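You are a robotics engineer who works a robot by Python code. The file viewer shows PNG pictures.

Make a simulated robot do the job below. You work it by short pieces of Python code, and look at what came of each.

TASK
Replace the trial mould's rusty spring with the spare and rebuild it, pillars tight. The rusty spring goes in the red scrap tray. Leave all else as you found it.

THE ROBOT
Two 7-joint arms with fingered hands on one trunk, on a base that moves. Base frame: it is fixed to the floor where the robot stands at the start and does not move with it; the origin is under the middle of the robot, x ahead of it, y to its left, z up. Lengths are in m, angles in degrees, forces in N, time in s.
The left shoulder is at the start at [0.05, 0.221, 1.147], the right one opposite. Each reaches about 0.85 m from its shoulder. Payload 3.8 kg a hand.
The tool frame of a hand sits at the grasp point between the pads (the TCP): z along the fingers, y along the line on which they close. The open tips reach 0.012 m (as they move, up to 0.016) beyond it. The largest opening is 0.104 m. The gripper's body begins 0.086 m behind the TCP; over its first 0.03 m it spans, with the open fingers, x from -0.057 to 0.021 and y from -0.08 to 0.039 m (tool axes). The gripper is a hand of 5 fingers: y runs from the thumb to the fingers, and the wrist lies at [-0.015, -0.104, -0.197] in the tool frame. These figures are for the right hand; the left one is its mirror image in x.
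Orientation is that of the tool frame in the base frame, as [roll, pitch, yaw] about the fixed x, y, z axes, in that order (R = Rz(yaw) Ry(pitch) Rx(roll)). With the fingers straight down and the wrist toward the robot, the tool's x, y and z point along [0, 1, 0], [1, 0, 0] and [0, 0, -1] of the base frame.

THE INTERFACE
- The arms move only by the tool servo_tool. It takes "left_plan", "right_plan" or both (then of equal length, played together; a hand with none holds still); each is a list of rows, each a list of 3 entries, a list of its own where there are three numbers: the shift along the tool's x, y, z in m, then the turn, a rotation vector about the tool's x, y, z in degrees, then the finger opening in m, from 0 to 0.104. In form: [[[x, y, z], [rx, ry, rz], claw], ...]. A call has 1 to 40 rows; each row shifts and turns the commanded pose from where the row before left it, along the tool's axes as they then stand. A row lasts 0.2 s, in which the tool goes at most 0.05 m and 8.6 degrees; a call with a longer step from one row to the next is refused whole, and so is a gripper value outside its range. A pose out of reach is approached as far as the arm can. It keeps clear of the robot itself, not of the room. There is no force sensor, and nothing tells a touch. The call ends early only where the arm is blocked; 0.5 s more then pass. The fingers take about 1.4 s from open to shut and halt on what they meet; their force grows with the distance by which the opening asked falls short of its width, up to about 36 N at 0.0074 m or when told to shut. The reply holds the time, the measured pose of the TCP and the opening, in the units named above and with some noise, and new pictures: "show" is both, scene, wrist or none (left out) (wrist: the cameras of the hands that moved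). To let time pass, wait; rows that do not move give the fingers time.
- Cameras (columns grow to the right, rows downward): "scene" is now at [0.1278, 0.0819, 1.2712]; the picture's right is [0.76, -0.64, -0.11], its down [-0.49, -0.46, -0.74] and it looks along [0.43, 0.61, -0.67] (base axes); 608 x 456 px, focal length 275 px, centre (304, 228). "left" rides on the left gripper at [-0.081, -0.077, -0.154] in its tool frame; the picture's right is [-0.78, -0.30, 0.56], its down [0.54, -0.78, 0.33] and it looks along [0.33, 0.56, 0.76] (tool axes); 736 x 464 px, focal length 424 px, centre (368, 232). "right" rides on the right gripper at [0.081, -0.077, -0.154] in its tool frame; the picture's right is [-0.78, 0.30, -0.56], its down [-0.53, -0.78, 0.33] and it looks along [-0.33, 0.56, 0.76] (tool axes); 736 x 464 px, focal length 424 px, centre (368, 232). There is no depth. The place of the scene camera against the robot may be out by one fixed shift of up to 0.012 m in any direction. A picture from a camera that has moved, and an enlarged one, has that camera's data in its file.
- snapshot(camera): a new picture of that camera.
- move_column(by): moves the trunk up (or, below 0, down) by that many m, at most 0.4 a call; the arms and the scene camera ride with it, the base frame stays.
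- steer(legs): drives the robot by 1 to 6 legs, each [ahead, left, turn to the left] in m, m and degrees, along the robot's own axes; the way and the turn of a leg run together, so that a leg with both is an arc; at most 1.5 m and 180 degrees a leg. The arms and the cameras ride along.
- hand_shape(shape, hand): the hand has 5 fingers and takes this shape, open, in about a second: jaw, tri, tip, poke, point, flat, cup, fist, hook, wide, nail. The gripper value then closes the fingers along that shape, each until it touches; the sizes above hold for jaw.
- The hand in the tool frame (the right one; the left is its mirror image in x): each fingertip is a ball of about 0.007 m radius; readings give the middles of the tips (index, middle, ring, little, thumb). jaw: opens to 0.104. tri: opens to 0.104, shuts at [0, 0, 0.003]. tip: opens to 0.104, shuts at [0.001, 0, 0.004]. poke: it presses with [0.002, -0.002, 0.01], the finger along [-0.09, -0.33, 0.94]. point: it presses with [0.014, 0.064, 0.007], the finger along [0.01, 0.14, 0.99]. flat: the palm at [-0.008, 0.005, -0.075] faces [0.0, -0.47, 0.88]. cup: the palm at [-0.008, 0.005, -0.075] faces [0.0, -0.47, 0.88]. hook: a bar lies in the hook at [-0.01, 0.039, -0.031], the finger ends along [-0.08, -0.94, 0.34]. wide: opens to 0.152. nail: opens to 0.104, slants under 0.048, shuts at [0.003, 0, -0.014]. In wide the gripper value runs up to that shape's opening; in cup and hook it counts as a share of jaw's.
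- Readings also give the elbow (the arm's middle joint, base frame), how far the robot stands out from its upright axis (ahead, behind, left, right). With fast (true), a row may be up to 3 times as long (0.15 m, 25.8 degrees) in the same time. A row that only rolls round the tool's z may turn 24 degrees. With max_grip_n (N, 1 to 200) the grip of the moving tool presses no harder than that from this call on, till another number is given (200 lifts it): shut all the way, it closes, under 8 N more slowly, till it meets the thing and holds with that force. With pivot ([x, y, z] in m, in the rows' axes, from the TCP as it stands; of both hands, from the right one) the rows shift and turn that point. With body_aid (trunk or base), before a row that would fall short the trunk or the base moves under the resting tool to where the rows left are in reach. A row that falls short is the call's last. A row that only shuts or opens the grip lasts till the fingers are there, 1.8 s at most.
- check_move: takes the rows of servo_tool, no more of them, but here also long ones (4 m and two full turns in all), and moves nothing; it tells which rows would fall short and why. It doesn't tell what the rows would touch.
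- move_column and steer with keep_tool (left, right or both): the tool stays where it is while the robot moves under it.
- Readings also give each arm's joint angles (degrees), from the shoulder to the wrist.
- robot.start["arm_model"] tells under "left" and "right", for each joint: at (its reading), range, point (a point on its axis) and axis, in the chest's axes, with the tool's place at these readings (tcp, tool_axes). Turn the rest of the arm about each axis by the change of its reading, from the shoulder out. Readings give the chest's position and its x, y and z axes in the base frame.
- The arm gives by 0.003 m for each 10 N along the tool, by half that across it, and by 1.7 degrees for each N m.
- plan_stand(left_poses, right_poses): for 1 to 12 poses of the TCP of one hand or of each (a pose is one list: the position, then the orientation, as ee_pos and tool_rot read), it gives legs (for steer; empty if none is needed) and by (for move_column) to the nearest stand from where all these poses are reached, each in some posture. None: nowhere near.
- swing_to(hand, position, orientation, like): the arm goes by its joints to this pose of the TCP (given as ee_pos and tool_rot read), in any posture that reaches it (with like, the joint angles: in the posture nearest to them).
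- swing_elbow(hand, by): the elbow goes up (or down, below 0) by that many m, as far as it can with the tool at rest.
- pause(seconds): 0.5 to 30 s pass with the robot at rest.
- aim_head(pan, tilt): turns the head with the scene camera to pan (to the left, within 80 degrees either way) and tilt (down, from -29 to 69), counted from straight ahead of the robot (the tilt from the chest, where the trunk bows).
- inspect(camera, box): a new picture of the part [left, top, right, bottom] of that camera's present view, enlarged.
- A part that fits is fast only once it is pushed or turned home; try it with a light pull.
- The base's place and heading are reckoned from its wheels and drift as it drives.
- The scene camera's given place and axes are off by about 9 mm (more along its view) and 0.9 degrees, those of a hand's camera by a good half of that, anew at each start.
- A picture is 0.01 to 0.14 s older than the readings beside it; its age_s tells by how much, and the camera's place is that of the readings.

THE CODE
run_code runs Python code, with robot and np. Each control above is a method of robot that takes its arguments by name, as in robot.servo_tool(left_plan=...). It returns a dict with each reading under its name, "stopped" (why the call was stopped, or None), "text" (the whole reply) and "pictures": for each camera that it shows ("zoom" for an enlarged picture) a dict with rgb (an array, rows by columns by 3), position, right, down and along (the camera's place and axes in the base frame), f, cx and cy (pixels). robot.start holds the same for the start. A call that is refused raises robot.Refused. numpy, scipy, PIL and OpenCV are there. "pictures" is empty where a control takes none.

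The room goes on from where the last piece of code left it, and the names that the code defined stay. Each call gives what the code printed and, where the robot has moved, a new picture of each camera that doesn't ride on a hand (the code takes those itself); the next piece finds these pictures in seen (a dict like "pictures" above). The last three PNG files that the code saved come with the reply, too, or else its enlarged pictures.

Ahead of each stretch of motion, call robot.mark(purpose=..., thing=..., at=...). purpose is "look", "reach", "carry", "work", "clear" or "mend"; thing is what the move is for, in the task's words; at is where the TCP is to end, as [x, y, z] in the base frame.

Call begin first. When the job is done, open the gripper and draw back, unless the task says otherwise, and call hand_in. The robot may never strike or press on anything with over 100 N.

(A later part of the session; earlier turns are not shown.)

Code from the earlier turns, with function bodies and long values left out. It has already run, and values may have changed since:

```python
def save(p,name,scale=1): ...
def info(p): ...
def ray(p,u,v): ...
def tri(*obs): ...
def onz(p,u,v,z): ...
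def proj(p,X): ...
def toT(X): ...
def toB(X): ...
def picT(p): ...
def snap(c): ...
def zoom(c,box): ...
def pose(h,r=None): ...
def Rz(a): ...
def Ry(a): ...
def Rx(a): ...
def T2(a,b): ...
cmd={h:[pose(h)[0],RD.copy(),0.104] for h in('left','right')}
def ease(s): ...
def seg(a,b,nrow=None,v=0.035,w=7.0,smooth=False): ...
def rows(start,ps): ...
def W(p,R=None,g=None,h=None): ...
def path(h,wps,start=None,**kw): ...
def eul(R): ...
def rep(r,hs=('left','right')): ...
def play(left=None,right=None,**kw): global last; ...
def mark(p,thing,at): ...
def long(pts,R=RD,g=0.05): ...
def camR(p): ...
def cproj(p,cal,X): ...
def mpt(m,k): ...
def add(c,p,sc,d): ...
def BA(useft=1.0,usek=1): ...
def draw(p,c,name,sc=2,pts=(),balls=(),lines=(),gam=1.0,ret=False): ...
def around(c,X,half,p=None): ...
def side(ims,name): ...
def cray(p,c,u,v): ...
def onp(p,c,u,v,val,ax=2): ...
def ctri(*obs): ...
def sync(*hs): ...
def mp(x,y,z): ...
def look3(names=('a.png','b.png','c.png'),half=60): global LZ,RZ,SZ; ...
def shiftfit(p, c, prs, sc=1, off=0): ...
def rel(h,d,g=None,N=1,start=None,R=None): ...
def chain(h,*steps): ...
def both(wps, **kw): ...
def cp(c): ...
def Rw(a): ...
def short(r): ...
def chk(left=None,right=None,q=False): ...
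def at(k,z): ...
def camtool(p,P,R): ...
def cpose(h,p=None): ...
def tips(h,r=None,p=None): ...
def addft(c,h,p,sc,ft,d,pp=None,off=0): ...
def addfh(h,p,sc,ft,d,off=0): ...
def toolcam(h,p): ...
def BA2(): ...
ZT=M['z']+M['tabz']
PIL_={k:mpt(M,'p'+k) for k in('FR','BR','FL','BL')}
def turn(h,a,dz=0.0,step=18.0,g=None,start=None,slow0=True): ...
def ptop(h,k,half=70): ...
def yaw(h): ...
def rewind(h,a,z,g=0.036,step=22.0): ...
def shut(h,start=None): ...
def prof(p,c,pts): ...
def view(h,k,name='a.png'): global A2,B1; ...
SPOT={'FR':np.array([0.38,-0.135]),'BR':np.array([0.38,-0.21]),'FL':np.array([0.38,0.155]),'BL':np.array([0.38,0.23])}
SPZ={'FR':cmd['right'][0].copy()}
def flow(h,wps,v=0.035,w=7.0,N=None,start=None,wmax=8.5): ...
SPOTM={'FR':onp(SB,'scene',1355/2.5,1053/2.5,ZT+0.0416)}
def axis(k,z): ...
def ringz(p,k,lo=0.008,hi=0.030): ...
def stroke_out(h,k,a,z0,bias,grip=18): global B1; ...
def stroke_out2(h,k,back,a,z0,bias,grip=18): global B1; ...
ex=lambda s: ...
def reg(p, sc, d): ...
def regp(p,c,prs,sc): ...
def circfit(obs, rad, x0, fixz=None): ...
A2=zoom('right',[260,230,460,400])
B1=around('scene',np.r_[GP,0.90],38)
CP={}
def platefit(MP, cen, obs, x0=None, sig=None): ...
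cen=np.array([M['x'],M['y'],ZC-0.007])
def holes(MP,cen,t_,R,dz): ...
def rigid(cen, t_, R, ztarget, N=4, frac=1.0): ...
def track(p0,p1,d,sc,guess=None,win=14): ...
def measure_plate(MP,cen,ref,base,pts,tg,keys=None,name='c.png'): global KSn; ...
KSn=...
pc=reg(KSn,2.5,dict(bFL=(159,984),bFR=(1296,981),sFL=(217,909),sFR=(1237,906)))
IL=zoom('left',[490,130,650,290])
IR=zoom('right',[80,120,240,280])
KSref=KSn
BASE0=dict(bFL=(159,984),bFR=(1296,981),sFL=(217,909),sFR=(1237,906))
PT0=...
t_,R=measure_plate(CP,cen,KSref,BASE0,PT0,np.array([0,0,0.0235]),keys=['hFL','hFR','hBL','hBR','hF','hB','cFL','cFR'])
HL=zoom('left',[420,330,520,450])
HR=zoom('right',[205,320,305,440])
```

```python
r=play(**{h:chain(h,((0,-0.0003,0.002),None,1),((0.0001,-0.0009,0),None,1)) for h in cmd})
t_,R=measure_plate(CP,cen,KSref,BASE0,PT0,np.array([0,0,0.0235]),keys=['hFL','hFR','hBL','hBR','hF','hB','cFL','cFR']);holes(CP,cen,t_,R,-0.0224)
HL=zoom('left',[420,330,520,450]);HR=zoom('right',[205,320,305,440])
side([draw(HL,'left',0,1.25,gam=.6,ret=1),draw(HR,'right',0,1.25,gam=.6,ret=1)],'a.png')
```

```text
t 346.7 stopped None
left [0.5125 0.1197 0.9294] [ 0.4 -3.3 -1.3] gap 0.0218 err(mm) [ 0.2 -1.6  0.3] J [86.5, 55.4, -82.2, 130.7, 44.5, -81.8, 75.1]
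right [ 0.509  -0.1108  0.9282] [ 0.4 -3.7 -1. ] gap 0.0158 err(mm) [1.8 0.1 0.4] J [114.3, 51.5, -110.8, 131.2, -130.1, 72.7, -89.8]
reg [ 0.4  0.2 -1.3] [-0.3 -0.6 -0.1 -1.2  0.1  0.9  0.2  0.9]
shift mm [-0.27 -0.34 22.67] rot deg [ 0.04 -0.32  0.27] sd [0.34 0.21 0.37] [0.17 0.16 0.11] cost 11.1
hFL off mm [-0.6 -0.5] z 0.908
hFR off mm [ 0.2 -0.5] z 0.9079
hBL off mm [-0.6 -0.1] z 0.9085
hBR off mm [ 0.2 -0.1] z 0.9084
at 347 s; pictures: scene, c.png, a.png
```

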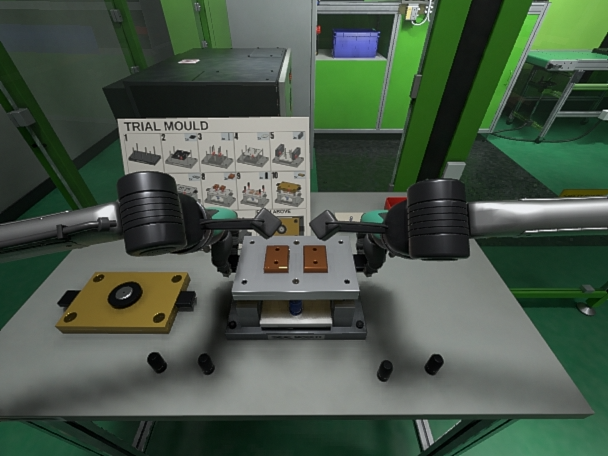

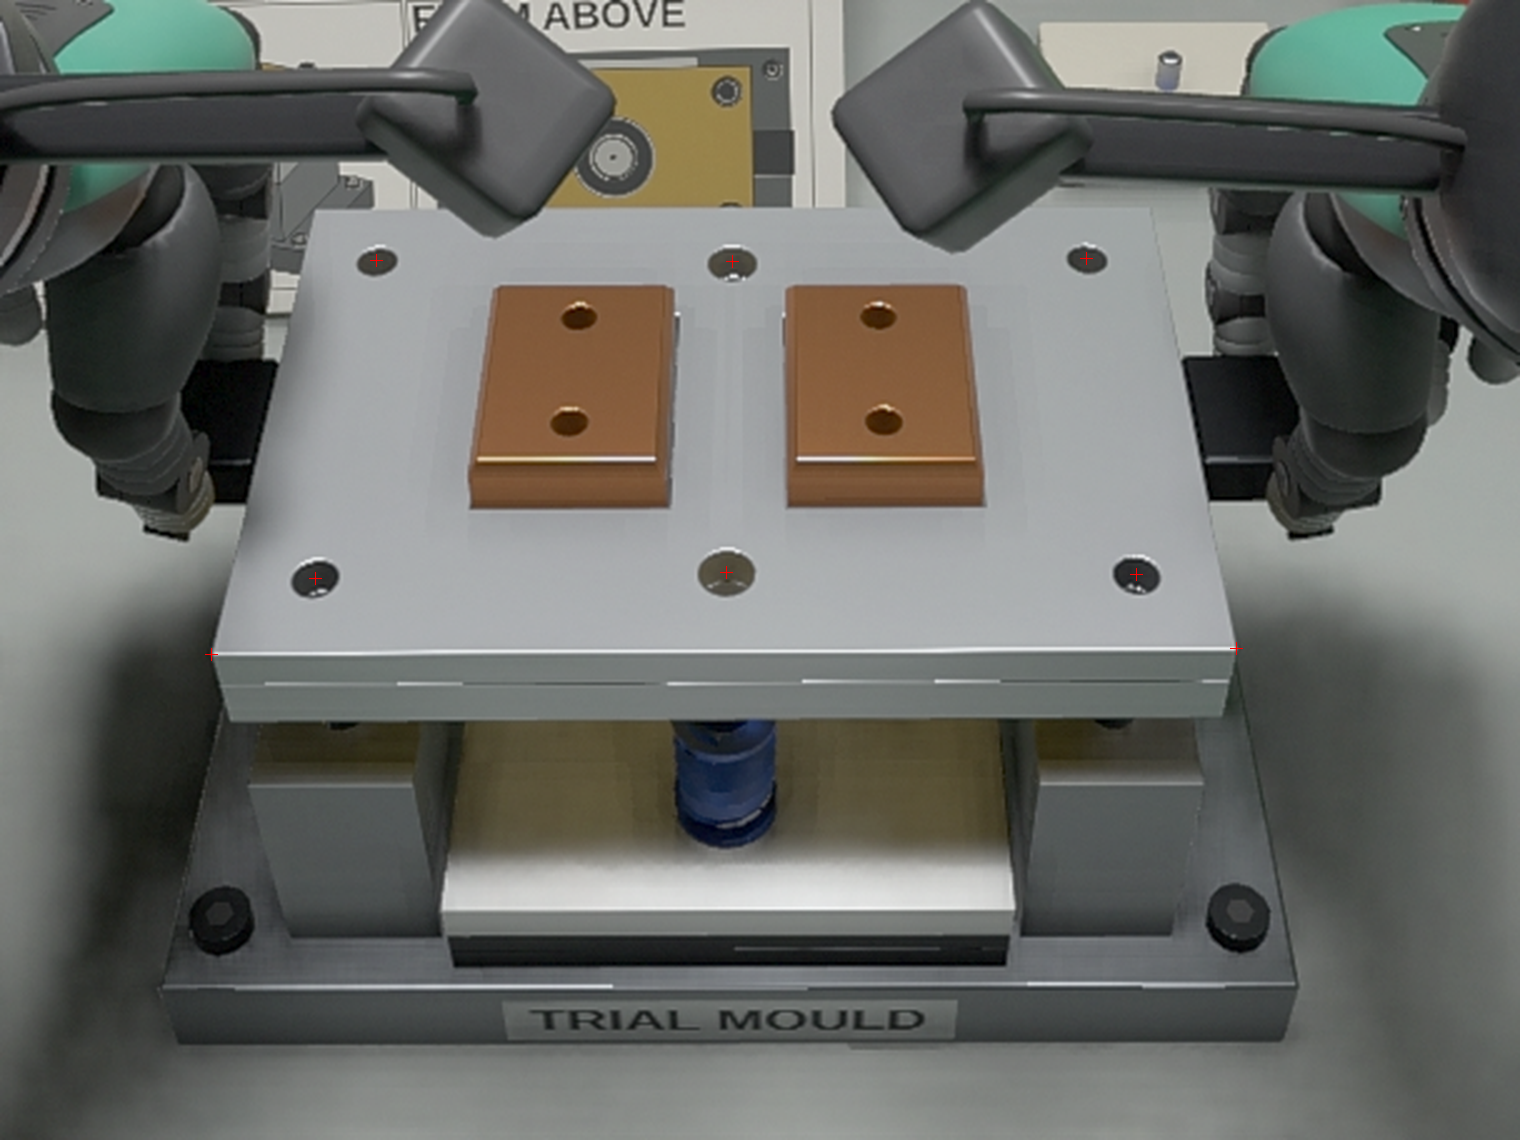

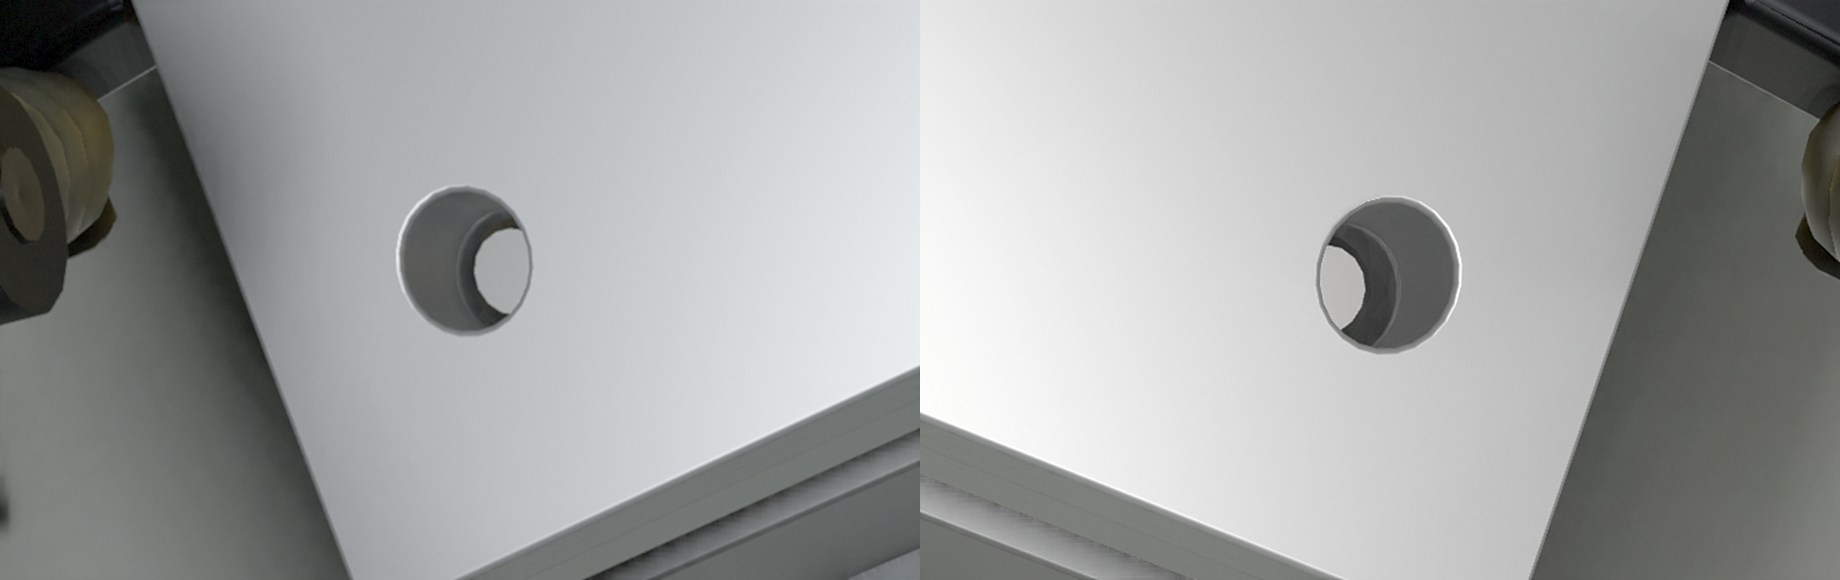

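```python
mark('carry','core plate of the trial mould',cmd['right'][0]+[0,0,-0.024])
r=play(left=chain('left',((0.0003,0.0001,-0.007),None,4)),right=chain('right',((0,0.0001,-0.007),None,4)))
t_,R=measure_plate(CP,cen,KSref,BASE0,PT0,np.array([0,0,0.0227+(pose('left')[0][2]+pose('right')[0][2])/2-0.9288]),keys=['hFL','hFR','hBL','hBR','hF','hB','cFL','cFR']);holes(CP,cen,t_,R,-0.0224)
HL=zoom('left',[420,330,520,450]);HR=zoom('right',[205,320,305,440])
side([draw(HL,'left',0,1.25,gam=.6,ret=1),draw(HR,'right',0,1.25,gam=.6,ret=1)],'a.png')
```

```text
t 347.9 stopped None
left [0.5134 0.1208 0.9217] [ 0.5 -3.5 -1.2] gap 0.0218 err(mm) [ 0.8 -0.7 -0.4] J [85.7, 55.2, -82.6, 130.2, 43.5, -81.3, 75.2]
right [ 0.5095 -0.111   0.9217] [ 0.4 -3.9 -1. ] gap 0.0158 err(mm) [ 2.3 -0.2  0.9] J [113.5, 51.2, -111.2, 131.0, -131.2, 72.6, -89.2]
reg [ 0.6  0.1 -1.5] [ 0.  -0.9 -0.1 -1.  -0.2  0.9  0.3  1. ]
shift mm [ 0.74 -0.12 16.3 ] rot deg [-0.08 -0.29 -0.03] sd [0.35 0.21 0.38] [0.17 0.16 0.11] cost 10.3
hFL off mm [ 0.9 -0.1] z 0.9015
hFR off mm [ 0.8 -0.1] z 0.9017
hBL off mm [ 0.9 -0.2] z 0.9019
hBR off mm [ 0.8 -0.2] z 0.9021
at 348 s; pictures: scene, c.png, a.png
```

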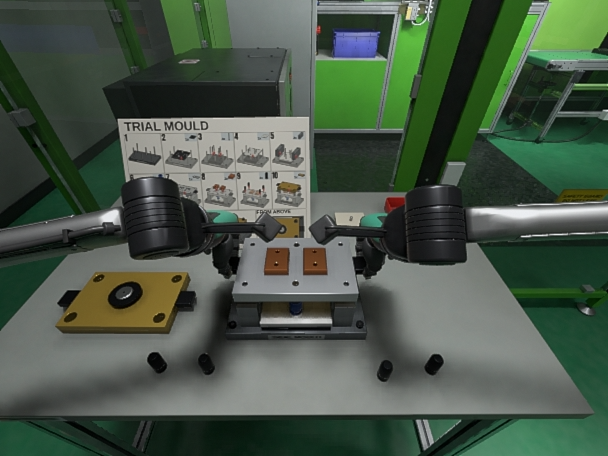

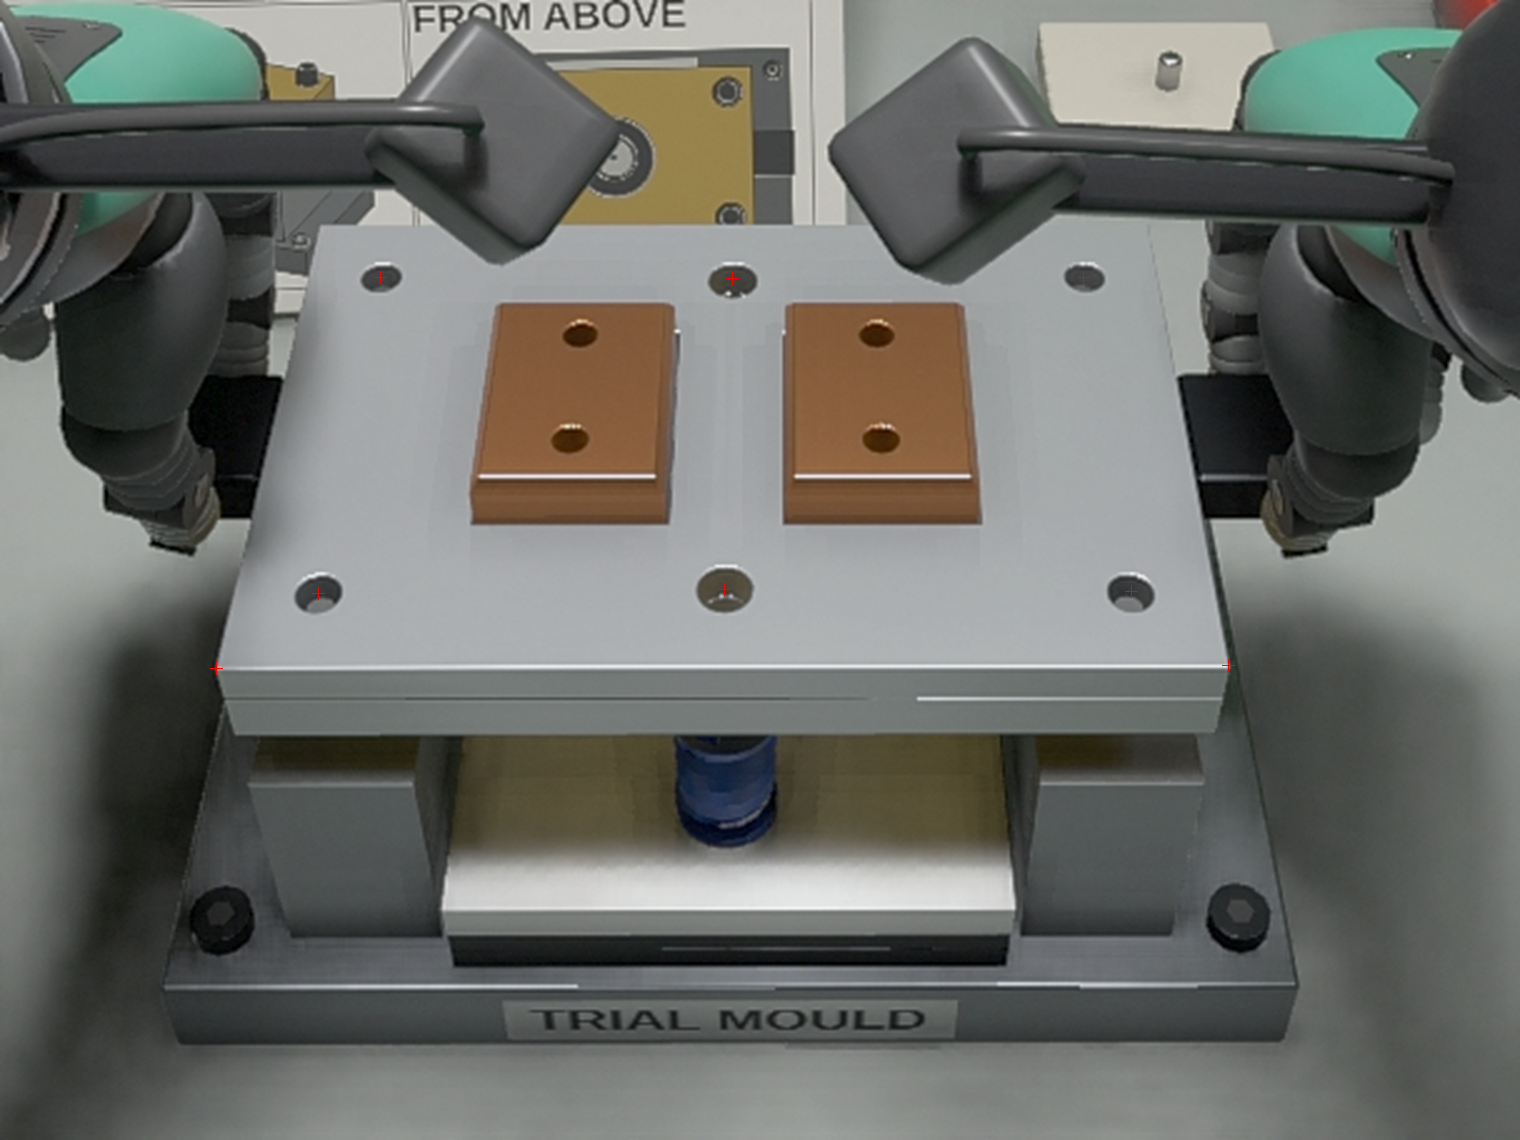

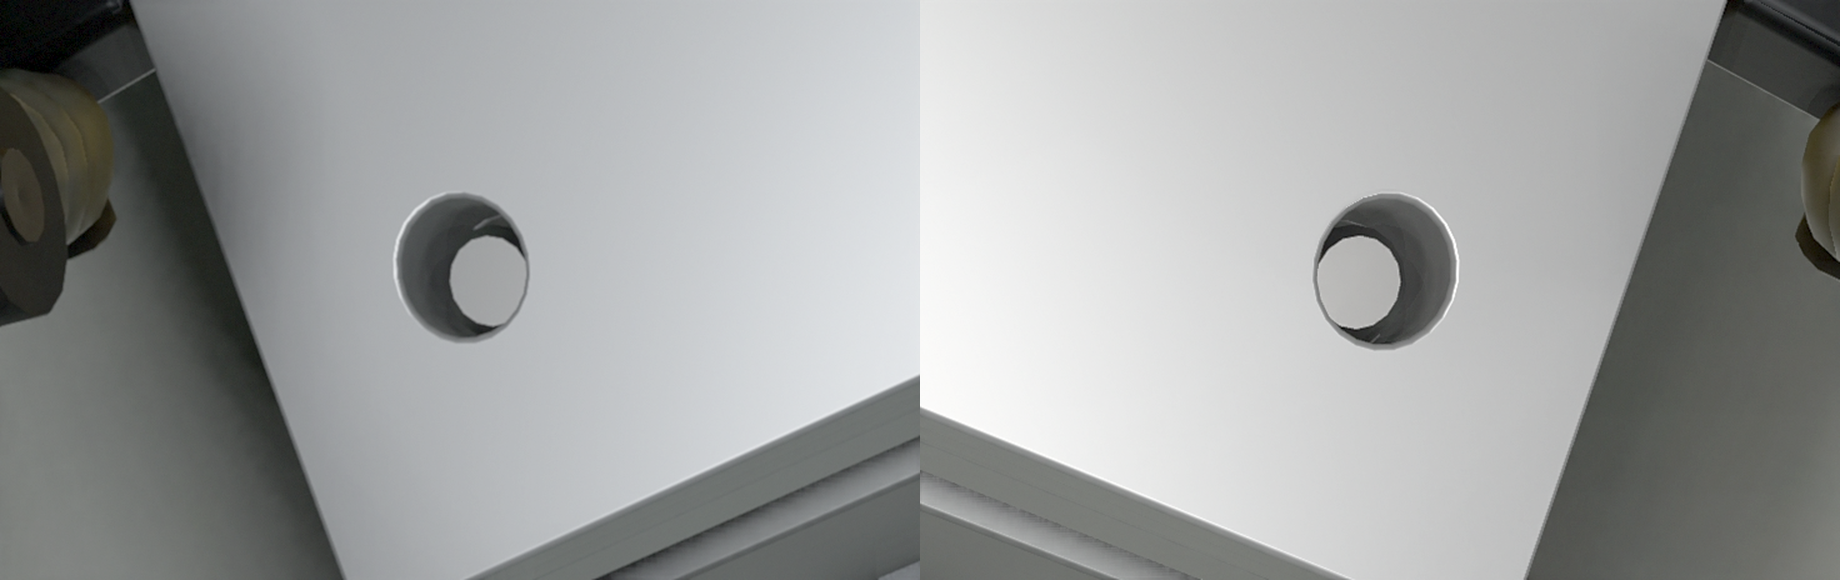

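```python
r=play(**{h:chain(h,((-0.0007,0,-0.003),None,1),((0,0,-0.016),None,6)) for h in cmd})
look3(('b.png',));KSn=zoom('scene',[205,225,395,350]);draw(KSn,'scene','c.png',2.5,gam=.7,pts=[CP[k] for k in CP])
```

```text
t 349.8 stopped None
left [0.5132 0.1217 0.9057] [ 0.7 -3.8 -0.3] gap 0.0211 err(mm) [1.2 0.3 2.6] J [83.7, 55.0, -83.9, 129.9, 40.0, -80.7, 76.8]
right [ 0.509  -0.1124  0.9049] [ 0.4 -3.9 -1. ] gap 0.0158 err(mm) [ 2.5 -1.6  3.1] J [111.3, 50.8, -112.5, 130.5, -134.5, 71.7, -87.8]
at 350 s; pictures: scene, b.png, c.png
```

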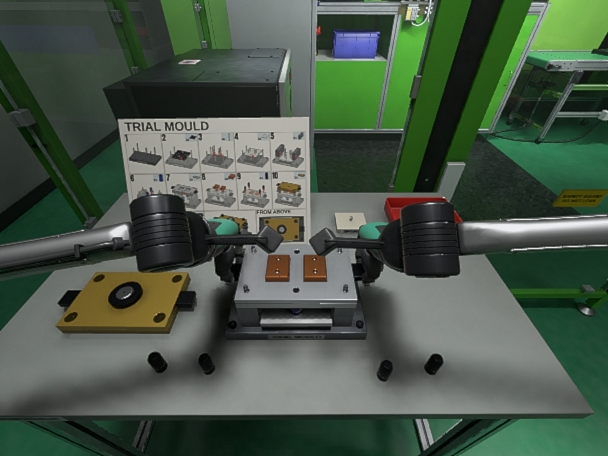

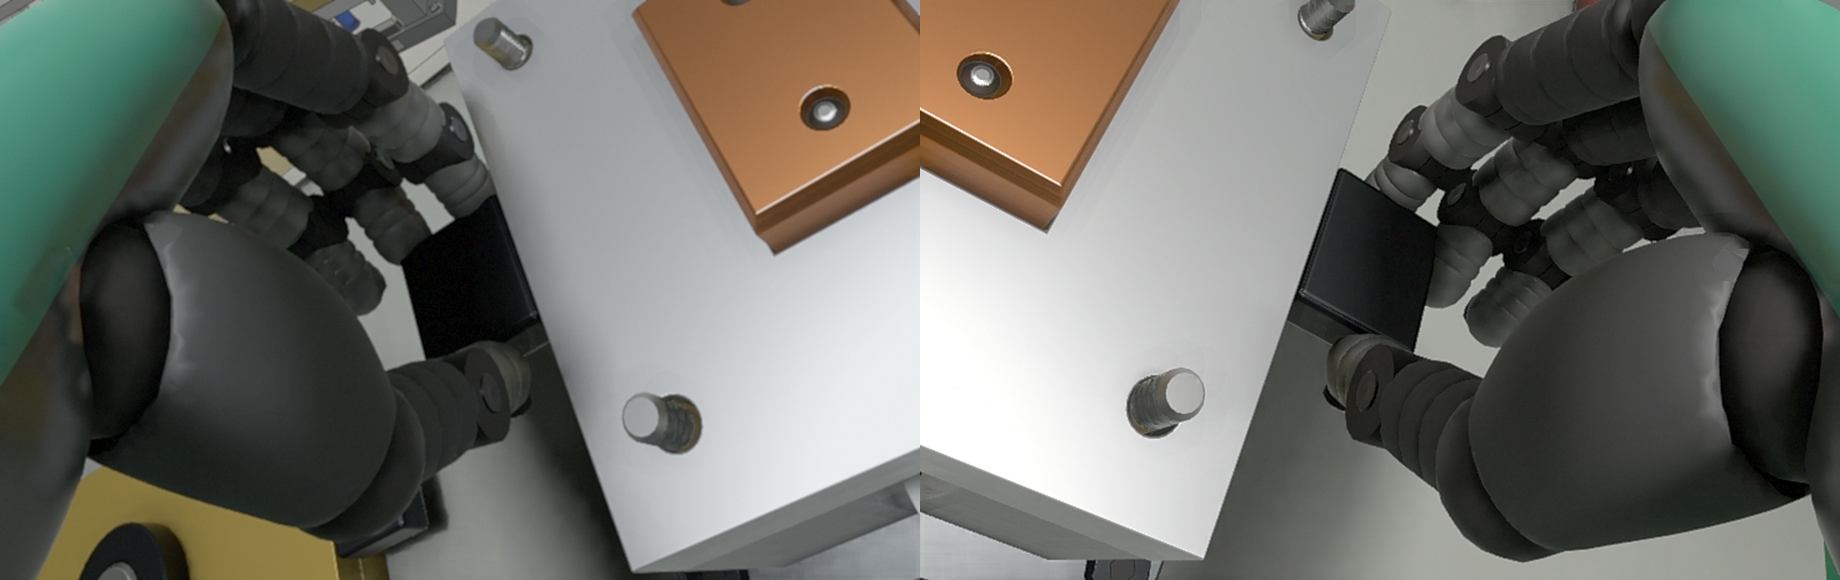

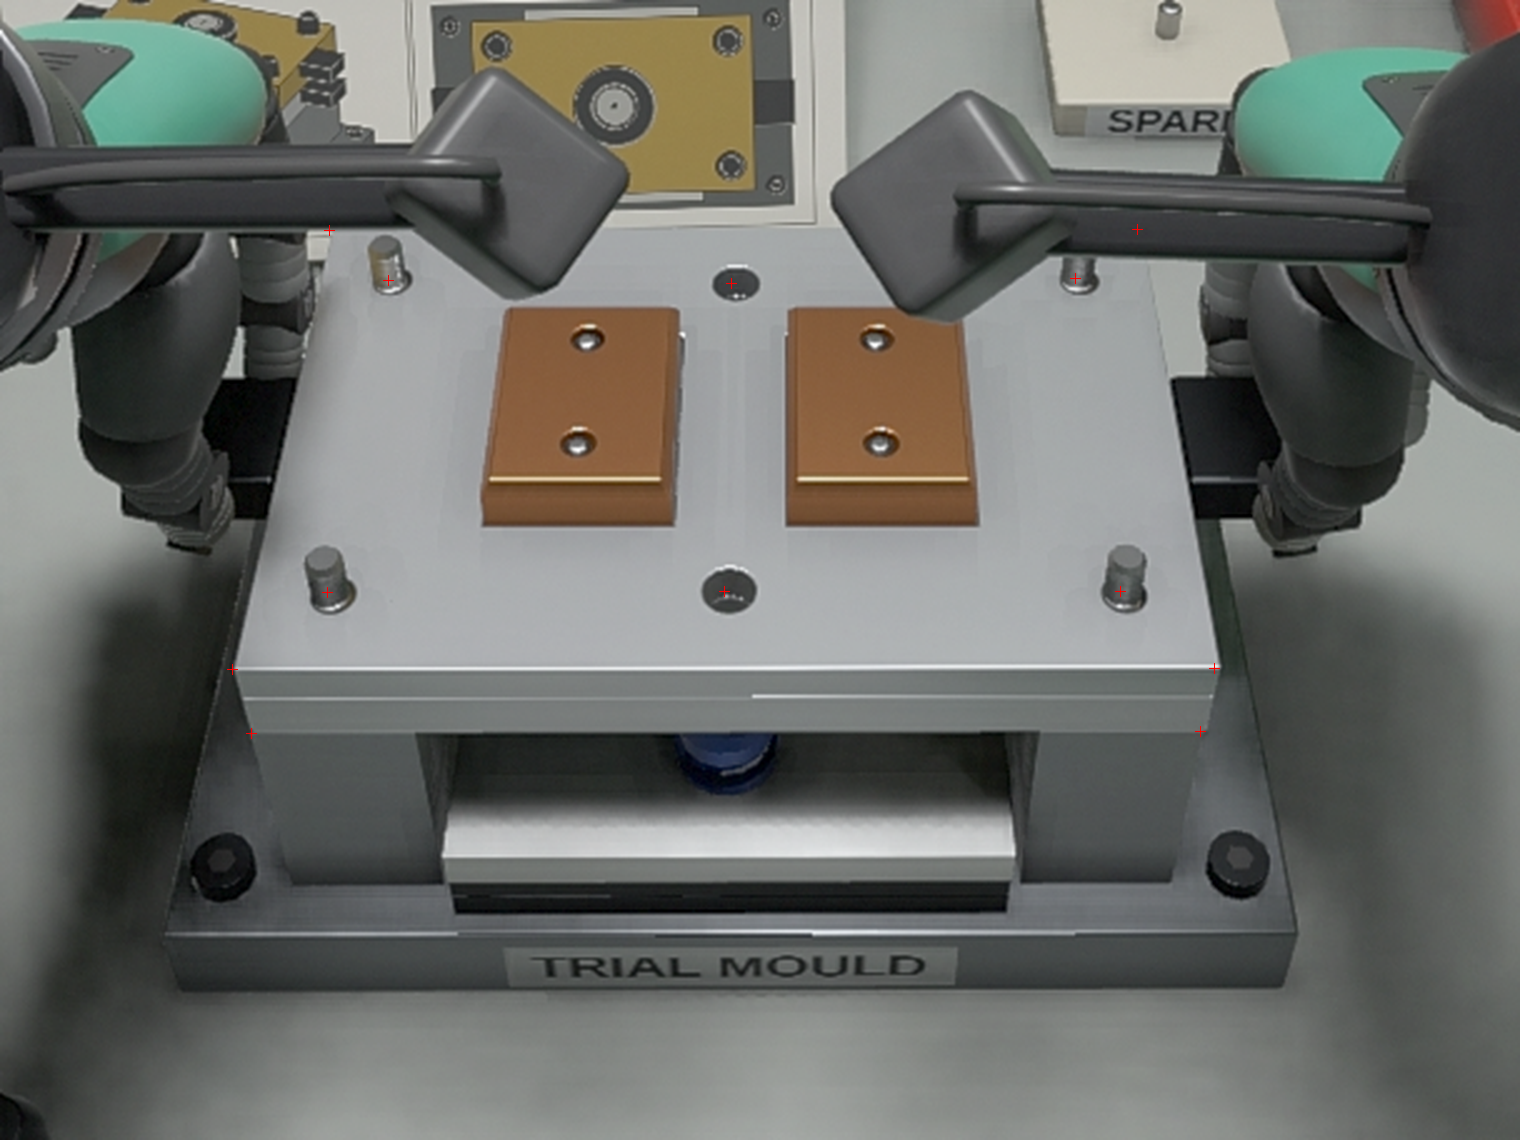

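```python
mark('clear','core plate of the trial mould',(0.47,-0.24,0.96))
bl=rel('left',(0,0,0.001),0.055,1);br=rel('right',(0.002,0,0.001),0.058,1)
pL=bl[-1][0];pR=br[-1][0]
bl+=flow('left',[(pL+[0,0.004,0.045],None,None),((0.51,0.18,0.975),Rw(8),None),((0.49,0.31,0.97),Rw(35),0.06)],start=bl[-1],N=11)
br+=flow('right',[(pR+[0,-0.004,0.045],None,None),((0.51,-0.16,0.972),Rw(-12),None),((0.475,-0.245,0.96),Rw(-42),0.06)],start=br[-1],N=11)
print(max(np.linalg.norm(x[0]) for x in rows(cmd['left'],bl)),max(np.linalg.norm(x[1]) for x in rows(cmd['right'],br)))
ok,_=chk(left=bl,right=br)
if ok:
    r=play(left=bl,right=br)
    mark('reach','back right pillar',(*SPOT['BR'],0.826))
    r=robot.hand_shape(shape='tri',hand='right');last=r;cmd['right'][2]=0.104
    SH=zoom('scene',[205,225,395,350]);draw(SH,'scene','a.png',2.5,gam=.7,pts=[CP[k] for k in CP])
    PL=zoom('scene',[140,335,230,400]);PR=zoom('scene',[365,335,455,400])
    side([draw(PL,'scene',0,1.5,gam=.6,ret=1),draw(PR,'scene',0,1.5,gam=.6,ret=1)],'b.png')
```

```text
0.029377987360423095 5.403326155187933
every row is in reach
t 352.7 stopped None
left [0.491 0.309 0.971] [ 0.   0.  34.9] gap 0.0583 err(mm) [ 1. -1.  1.] J [86.8, 79.2, -73.3, 132.0, 55.2, -92.8, 84.7]
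right [ 0.4739 -0.2459  0.9606] [  0.4   0.  -41.8] gap 0.0588 err(mm) [-1.1 -0.9  0.6] J [118.6, 66.5, -108.4, 134.9, -119.1, 96.5, -71.4]
at 354 s; pictures: scene, a.png, b.png
```

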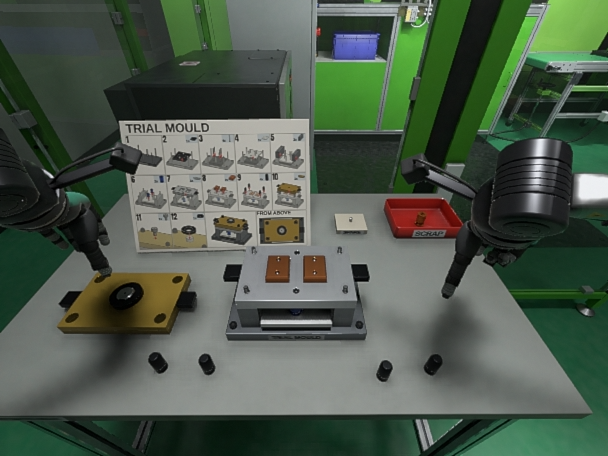

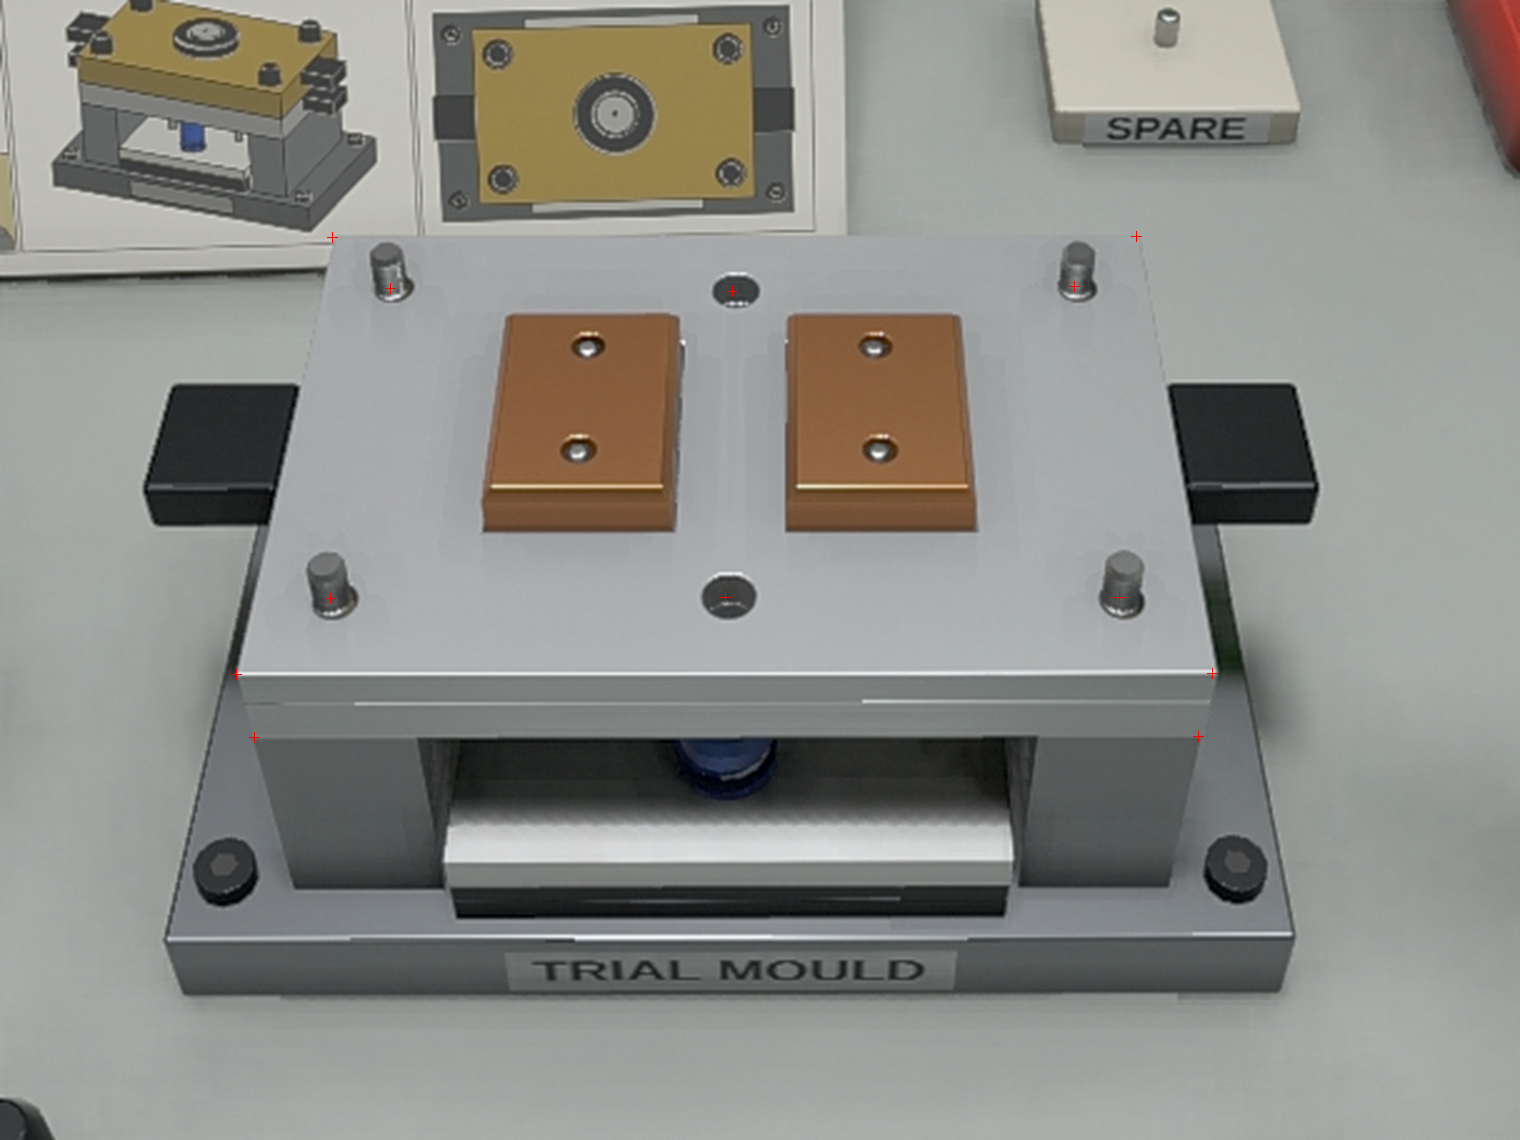

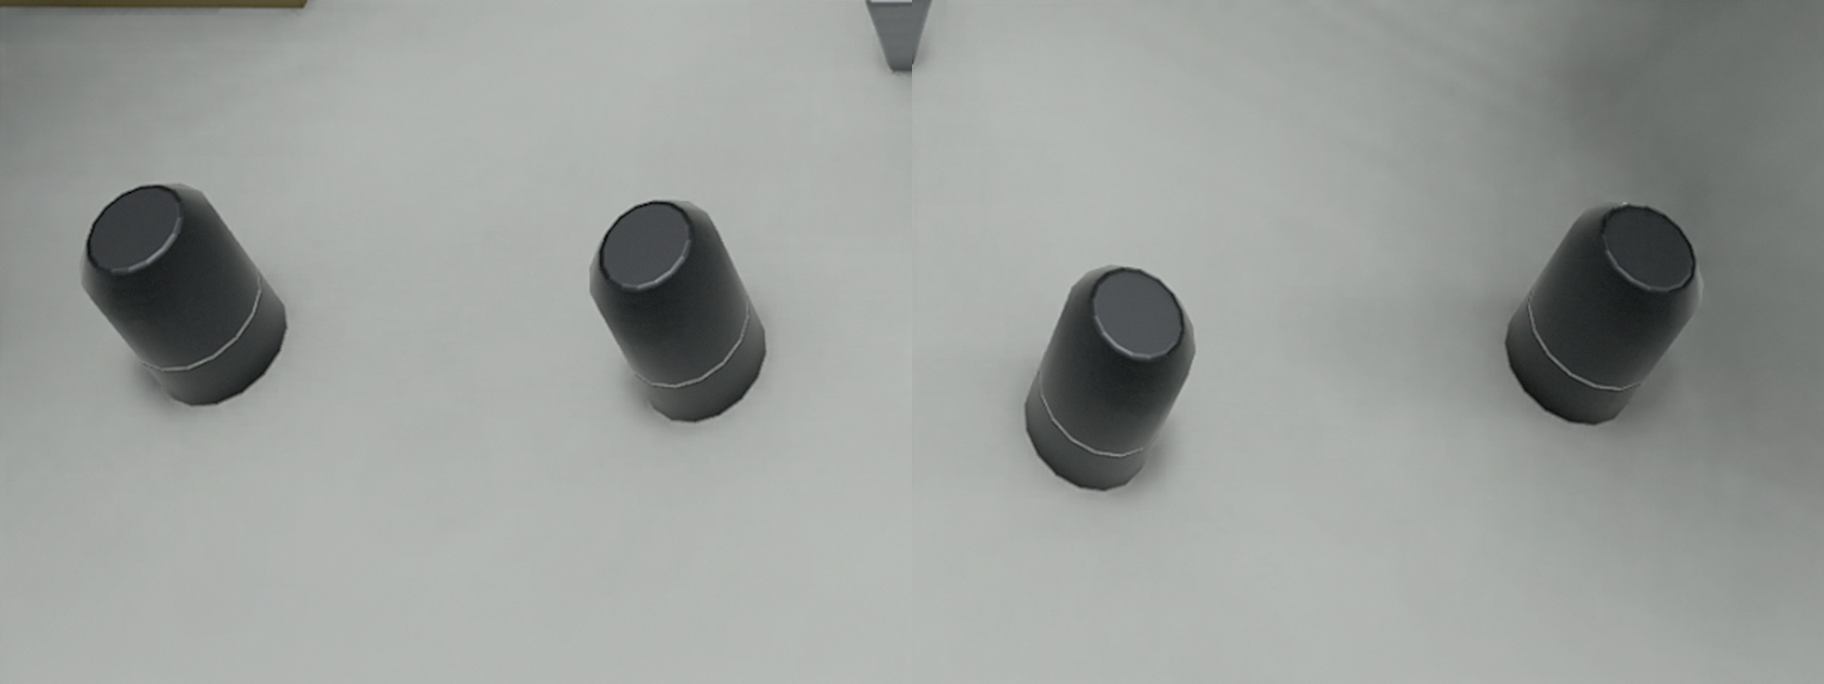

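```python
SHc=reg(SH,2.5,dict(bFL=(164,940),bFR=(1297,937),sFL=(224,865),sFR=(1238,862)))
dsh=SHc['position']-SH['position']
for k,p,uv in(('BL',PL,(134,228)),('FL',PL,(646,245)),('FR',PR,(226,313)),('BR',PR,(736,248))):
    SPOTM[k]=onp(p,'scene',uv[0]/1.5,uv[1]/1.5,ZT+0.0416)+dsh*[1,1,0];print(k,SPOTM[k],SPZ[k])
STUD={k:onp(SHc,'scene',uv[0]/2.5,uv[1]/2.5,0.9199) for k,uv in dict(FL=(326,565),FR=(1125,564),BL=(386,254),BR=(1078,252)).items()};print(STUD)
q=SPOTM['BR'][:2]
ps=flow('right',[((q[0]+0.02,q[1]-0.008,0.905),Rw(-68),0.045),((*q,0.868),Rw(-72),0.04),((*q,0.8245),Rw(-72),0.038)],v=0.03,w=7)
ok,_=chk(right=ps)
ZB={'right':[290,230,490,400],'left':[246,230,446,400]}
def hview(h,name='a.png',sc=2,pts=()):
    global A2
    A2=zoom(h,ZB[h]);draw(A2,h,name,sc,gam=.5,pts=pts);print('cam tcp',cpose(h,A2)[0],last[h+'_fingertips'])
if ok:
    r=play(right=ps);hview('right',sc=1.25,pts=[SPOTM['BR']])
```

```text
reg [ 0.2  0.4 -1. ] [ 0.  -0.7 -0.2 -1.  -0.2  0.9  0.3  0.9]
BL [0.3944 0.2347 0.8433] [0.39   0.235  0.8237]
FL [0.3916 0.1543 0.8433] [0.39   0.155  0.8233]
FR [ 0.3807 -0.1329  0.8433] [ 0.38   -0.135   0.8217]
BR [ 0.3905 -0.2148  0.8433] [ 0.39   -0.215   0.8245]
{'FL': array([0.4699, 0.0902, 0.9199]), 'FR': array([ 0.4701, -0.071 ,  0.9199]), 'BL': array([0.5591, 0.0904, 0.9199]), 'BR': array([ 0.5598, -0.0707,  0.9199])}
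every row is in reach
t 355.7 stopped None
right [ 0.3903 -0.2155  0.8239] [  0.2  -0.  -71.8] gap 0.0373 err(mm) [-0.2 -0.7 -0.6] J [104.9, 48.2, -121.5, 135.0, -118.6, 103.5, -18.5]
cam tcp [ 0.3904 -0.2159  0.824 ] [[0.0095, 0.0262, 0.0036], [-0.0084, 0.025, 0.0035], [-0.0251, -0.0068, -0.0557], [-0.0364, -0.0081, -0.0621], [0.0, -0.0277, 0.0025]]
at 356 s; pictures: scene, a.png
```

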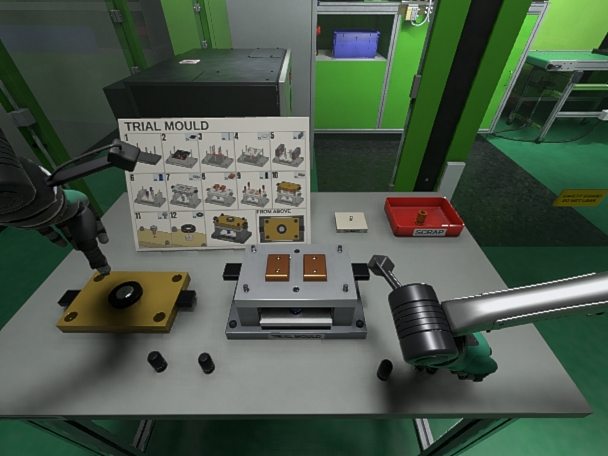

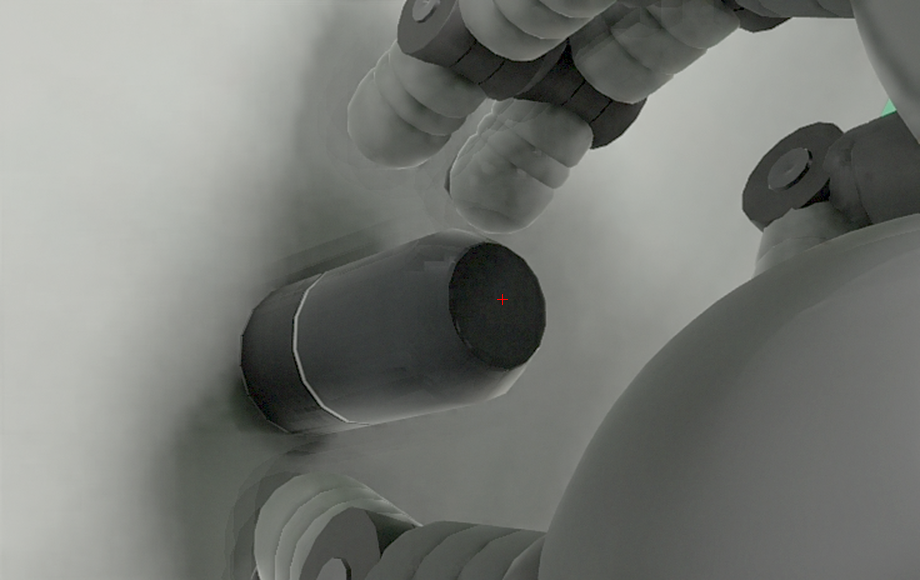

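```python
for k in STUD: STUD[k]=np.r_[(STUD[k][:2]+PIL_[k][:2]+CP['h'+k][:2])/3,0.9199]
print(STUD)
A0=A2
r=play(right=shut('right'),max_grip_n=15)
mark('carry','back right pillar',(*STUD['BR'][:2],0.936))
p0=cmd['right'][0];q=STUD['BR'][:2]
ps=flow('right',[(p0+[0,0,0.035],None,None),((0.44,-0.19,0.94),Rw(-76),None),((0.54,-0.095,0.975),Rw(-84),None),((*q,0.962),Rw(-85),None),((*q,0.948),Rw(-85),None)],v=0.032,w=7)
ok,_=chk(right=ps)
def both_view(h,X,half=38):
    global A2,B1
    A2=zoom(h,ZB[h]);B1=around('scene',X,half);print('cam tcp',cpose(h,A2)[0],last[h+'_fingertips'])
    draw(A2,h,'a.png',2,gam=.5,pts=[X]);draw(B1,'scene','b.png',2,gam=.6,pts=[X])
if ok:
    r=play(right=ps);both_view('right',STUD['BR'])
```

```text
{'FL': array([0.4706, 0.0904, 0.9199]), 'FR': array([ 0.4708, -0.0714,  0.9199]), 'BL': array([0.56  , 0.0905, 0.9199]), 'BR': array([ 0.5606, -0.0712,  0.9199])}
t 357.2 stopped None
right [ 0.3904 -0.2154  0.8238] [  0.3  -0.  -71.8] gap 0.0129 err(mm) [-0.1 -0.6 -0.7] J [104.9, 48.3, -121.5, 135.0, -118.6, 103.4, -18.5]
every row is in reach
t 360.3 stopped None
right [ 0.5596 -0.0713  0.9493] [  0.2   0.  -84.9] gap 0.012 err(mm) [-1.  -0.1  1.3] J [121.2, 8.5, -118.5, 82.1, -81.8, 102.4, -30.6]
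cam tcp [ 0.5602 -0.0717  0.9493] [[0.0087, 0.011, 0.0038], [-0.0094, 0.013, 0.0046], [-0.0249, -0.0042, -0.065], [-0.0366, -0.0063, -0.071], [-0.0001, -0.0132, 0.0032]]
at 360 s; pictures: scene, a.png, b.png
```

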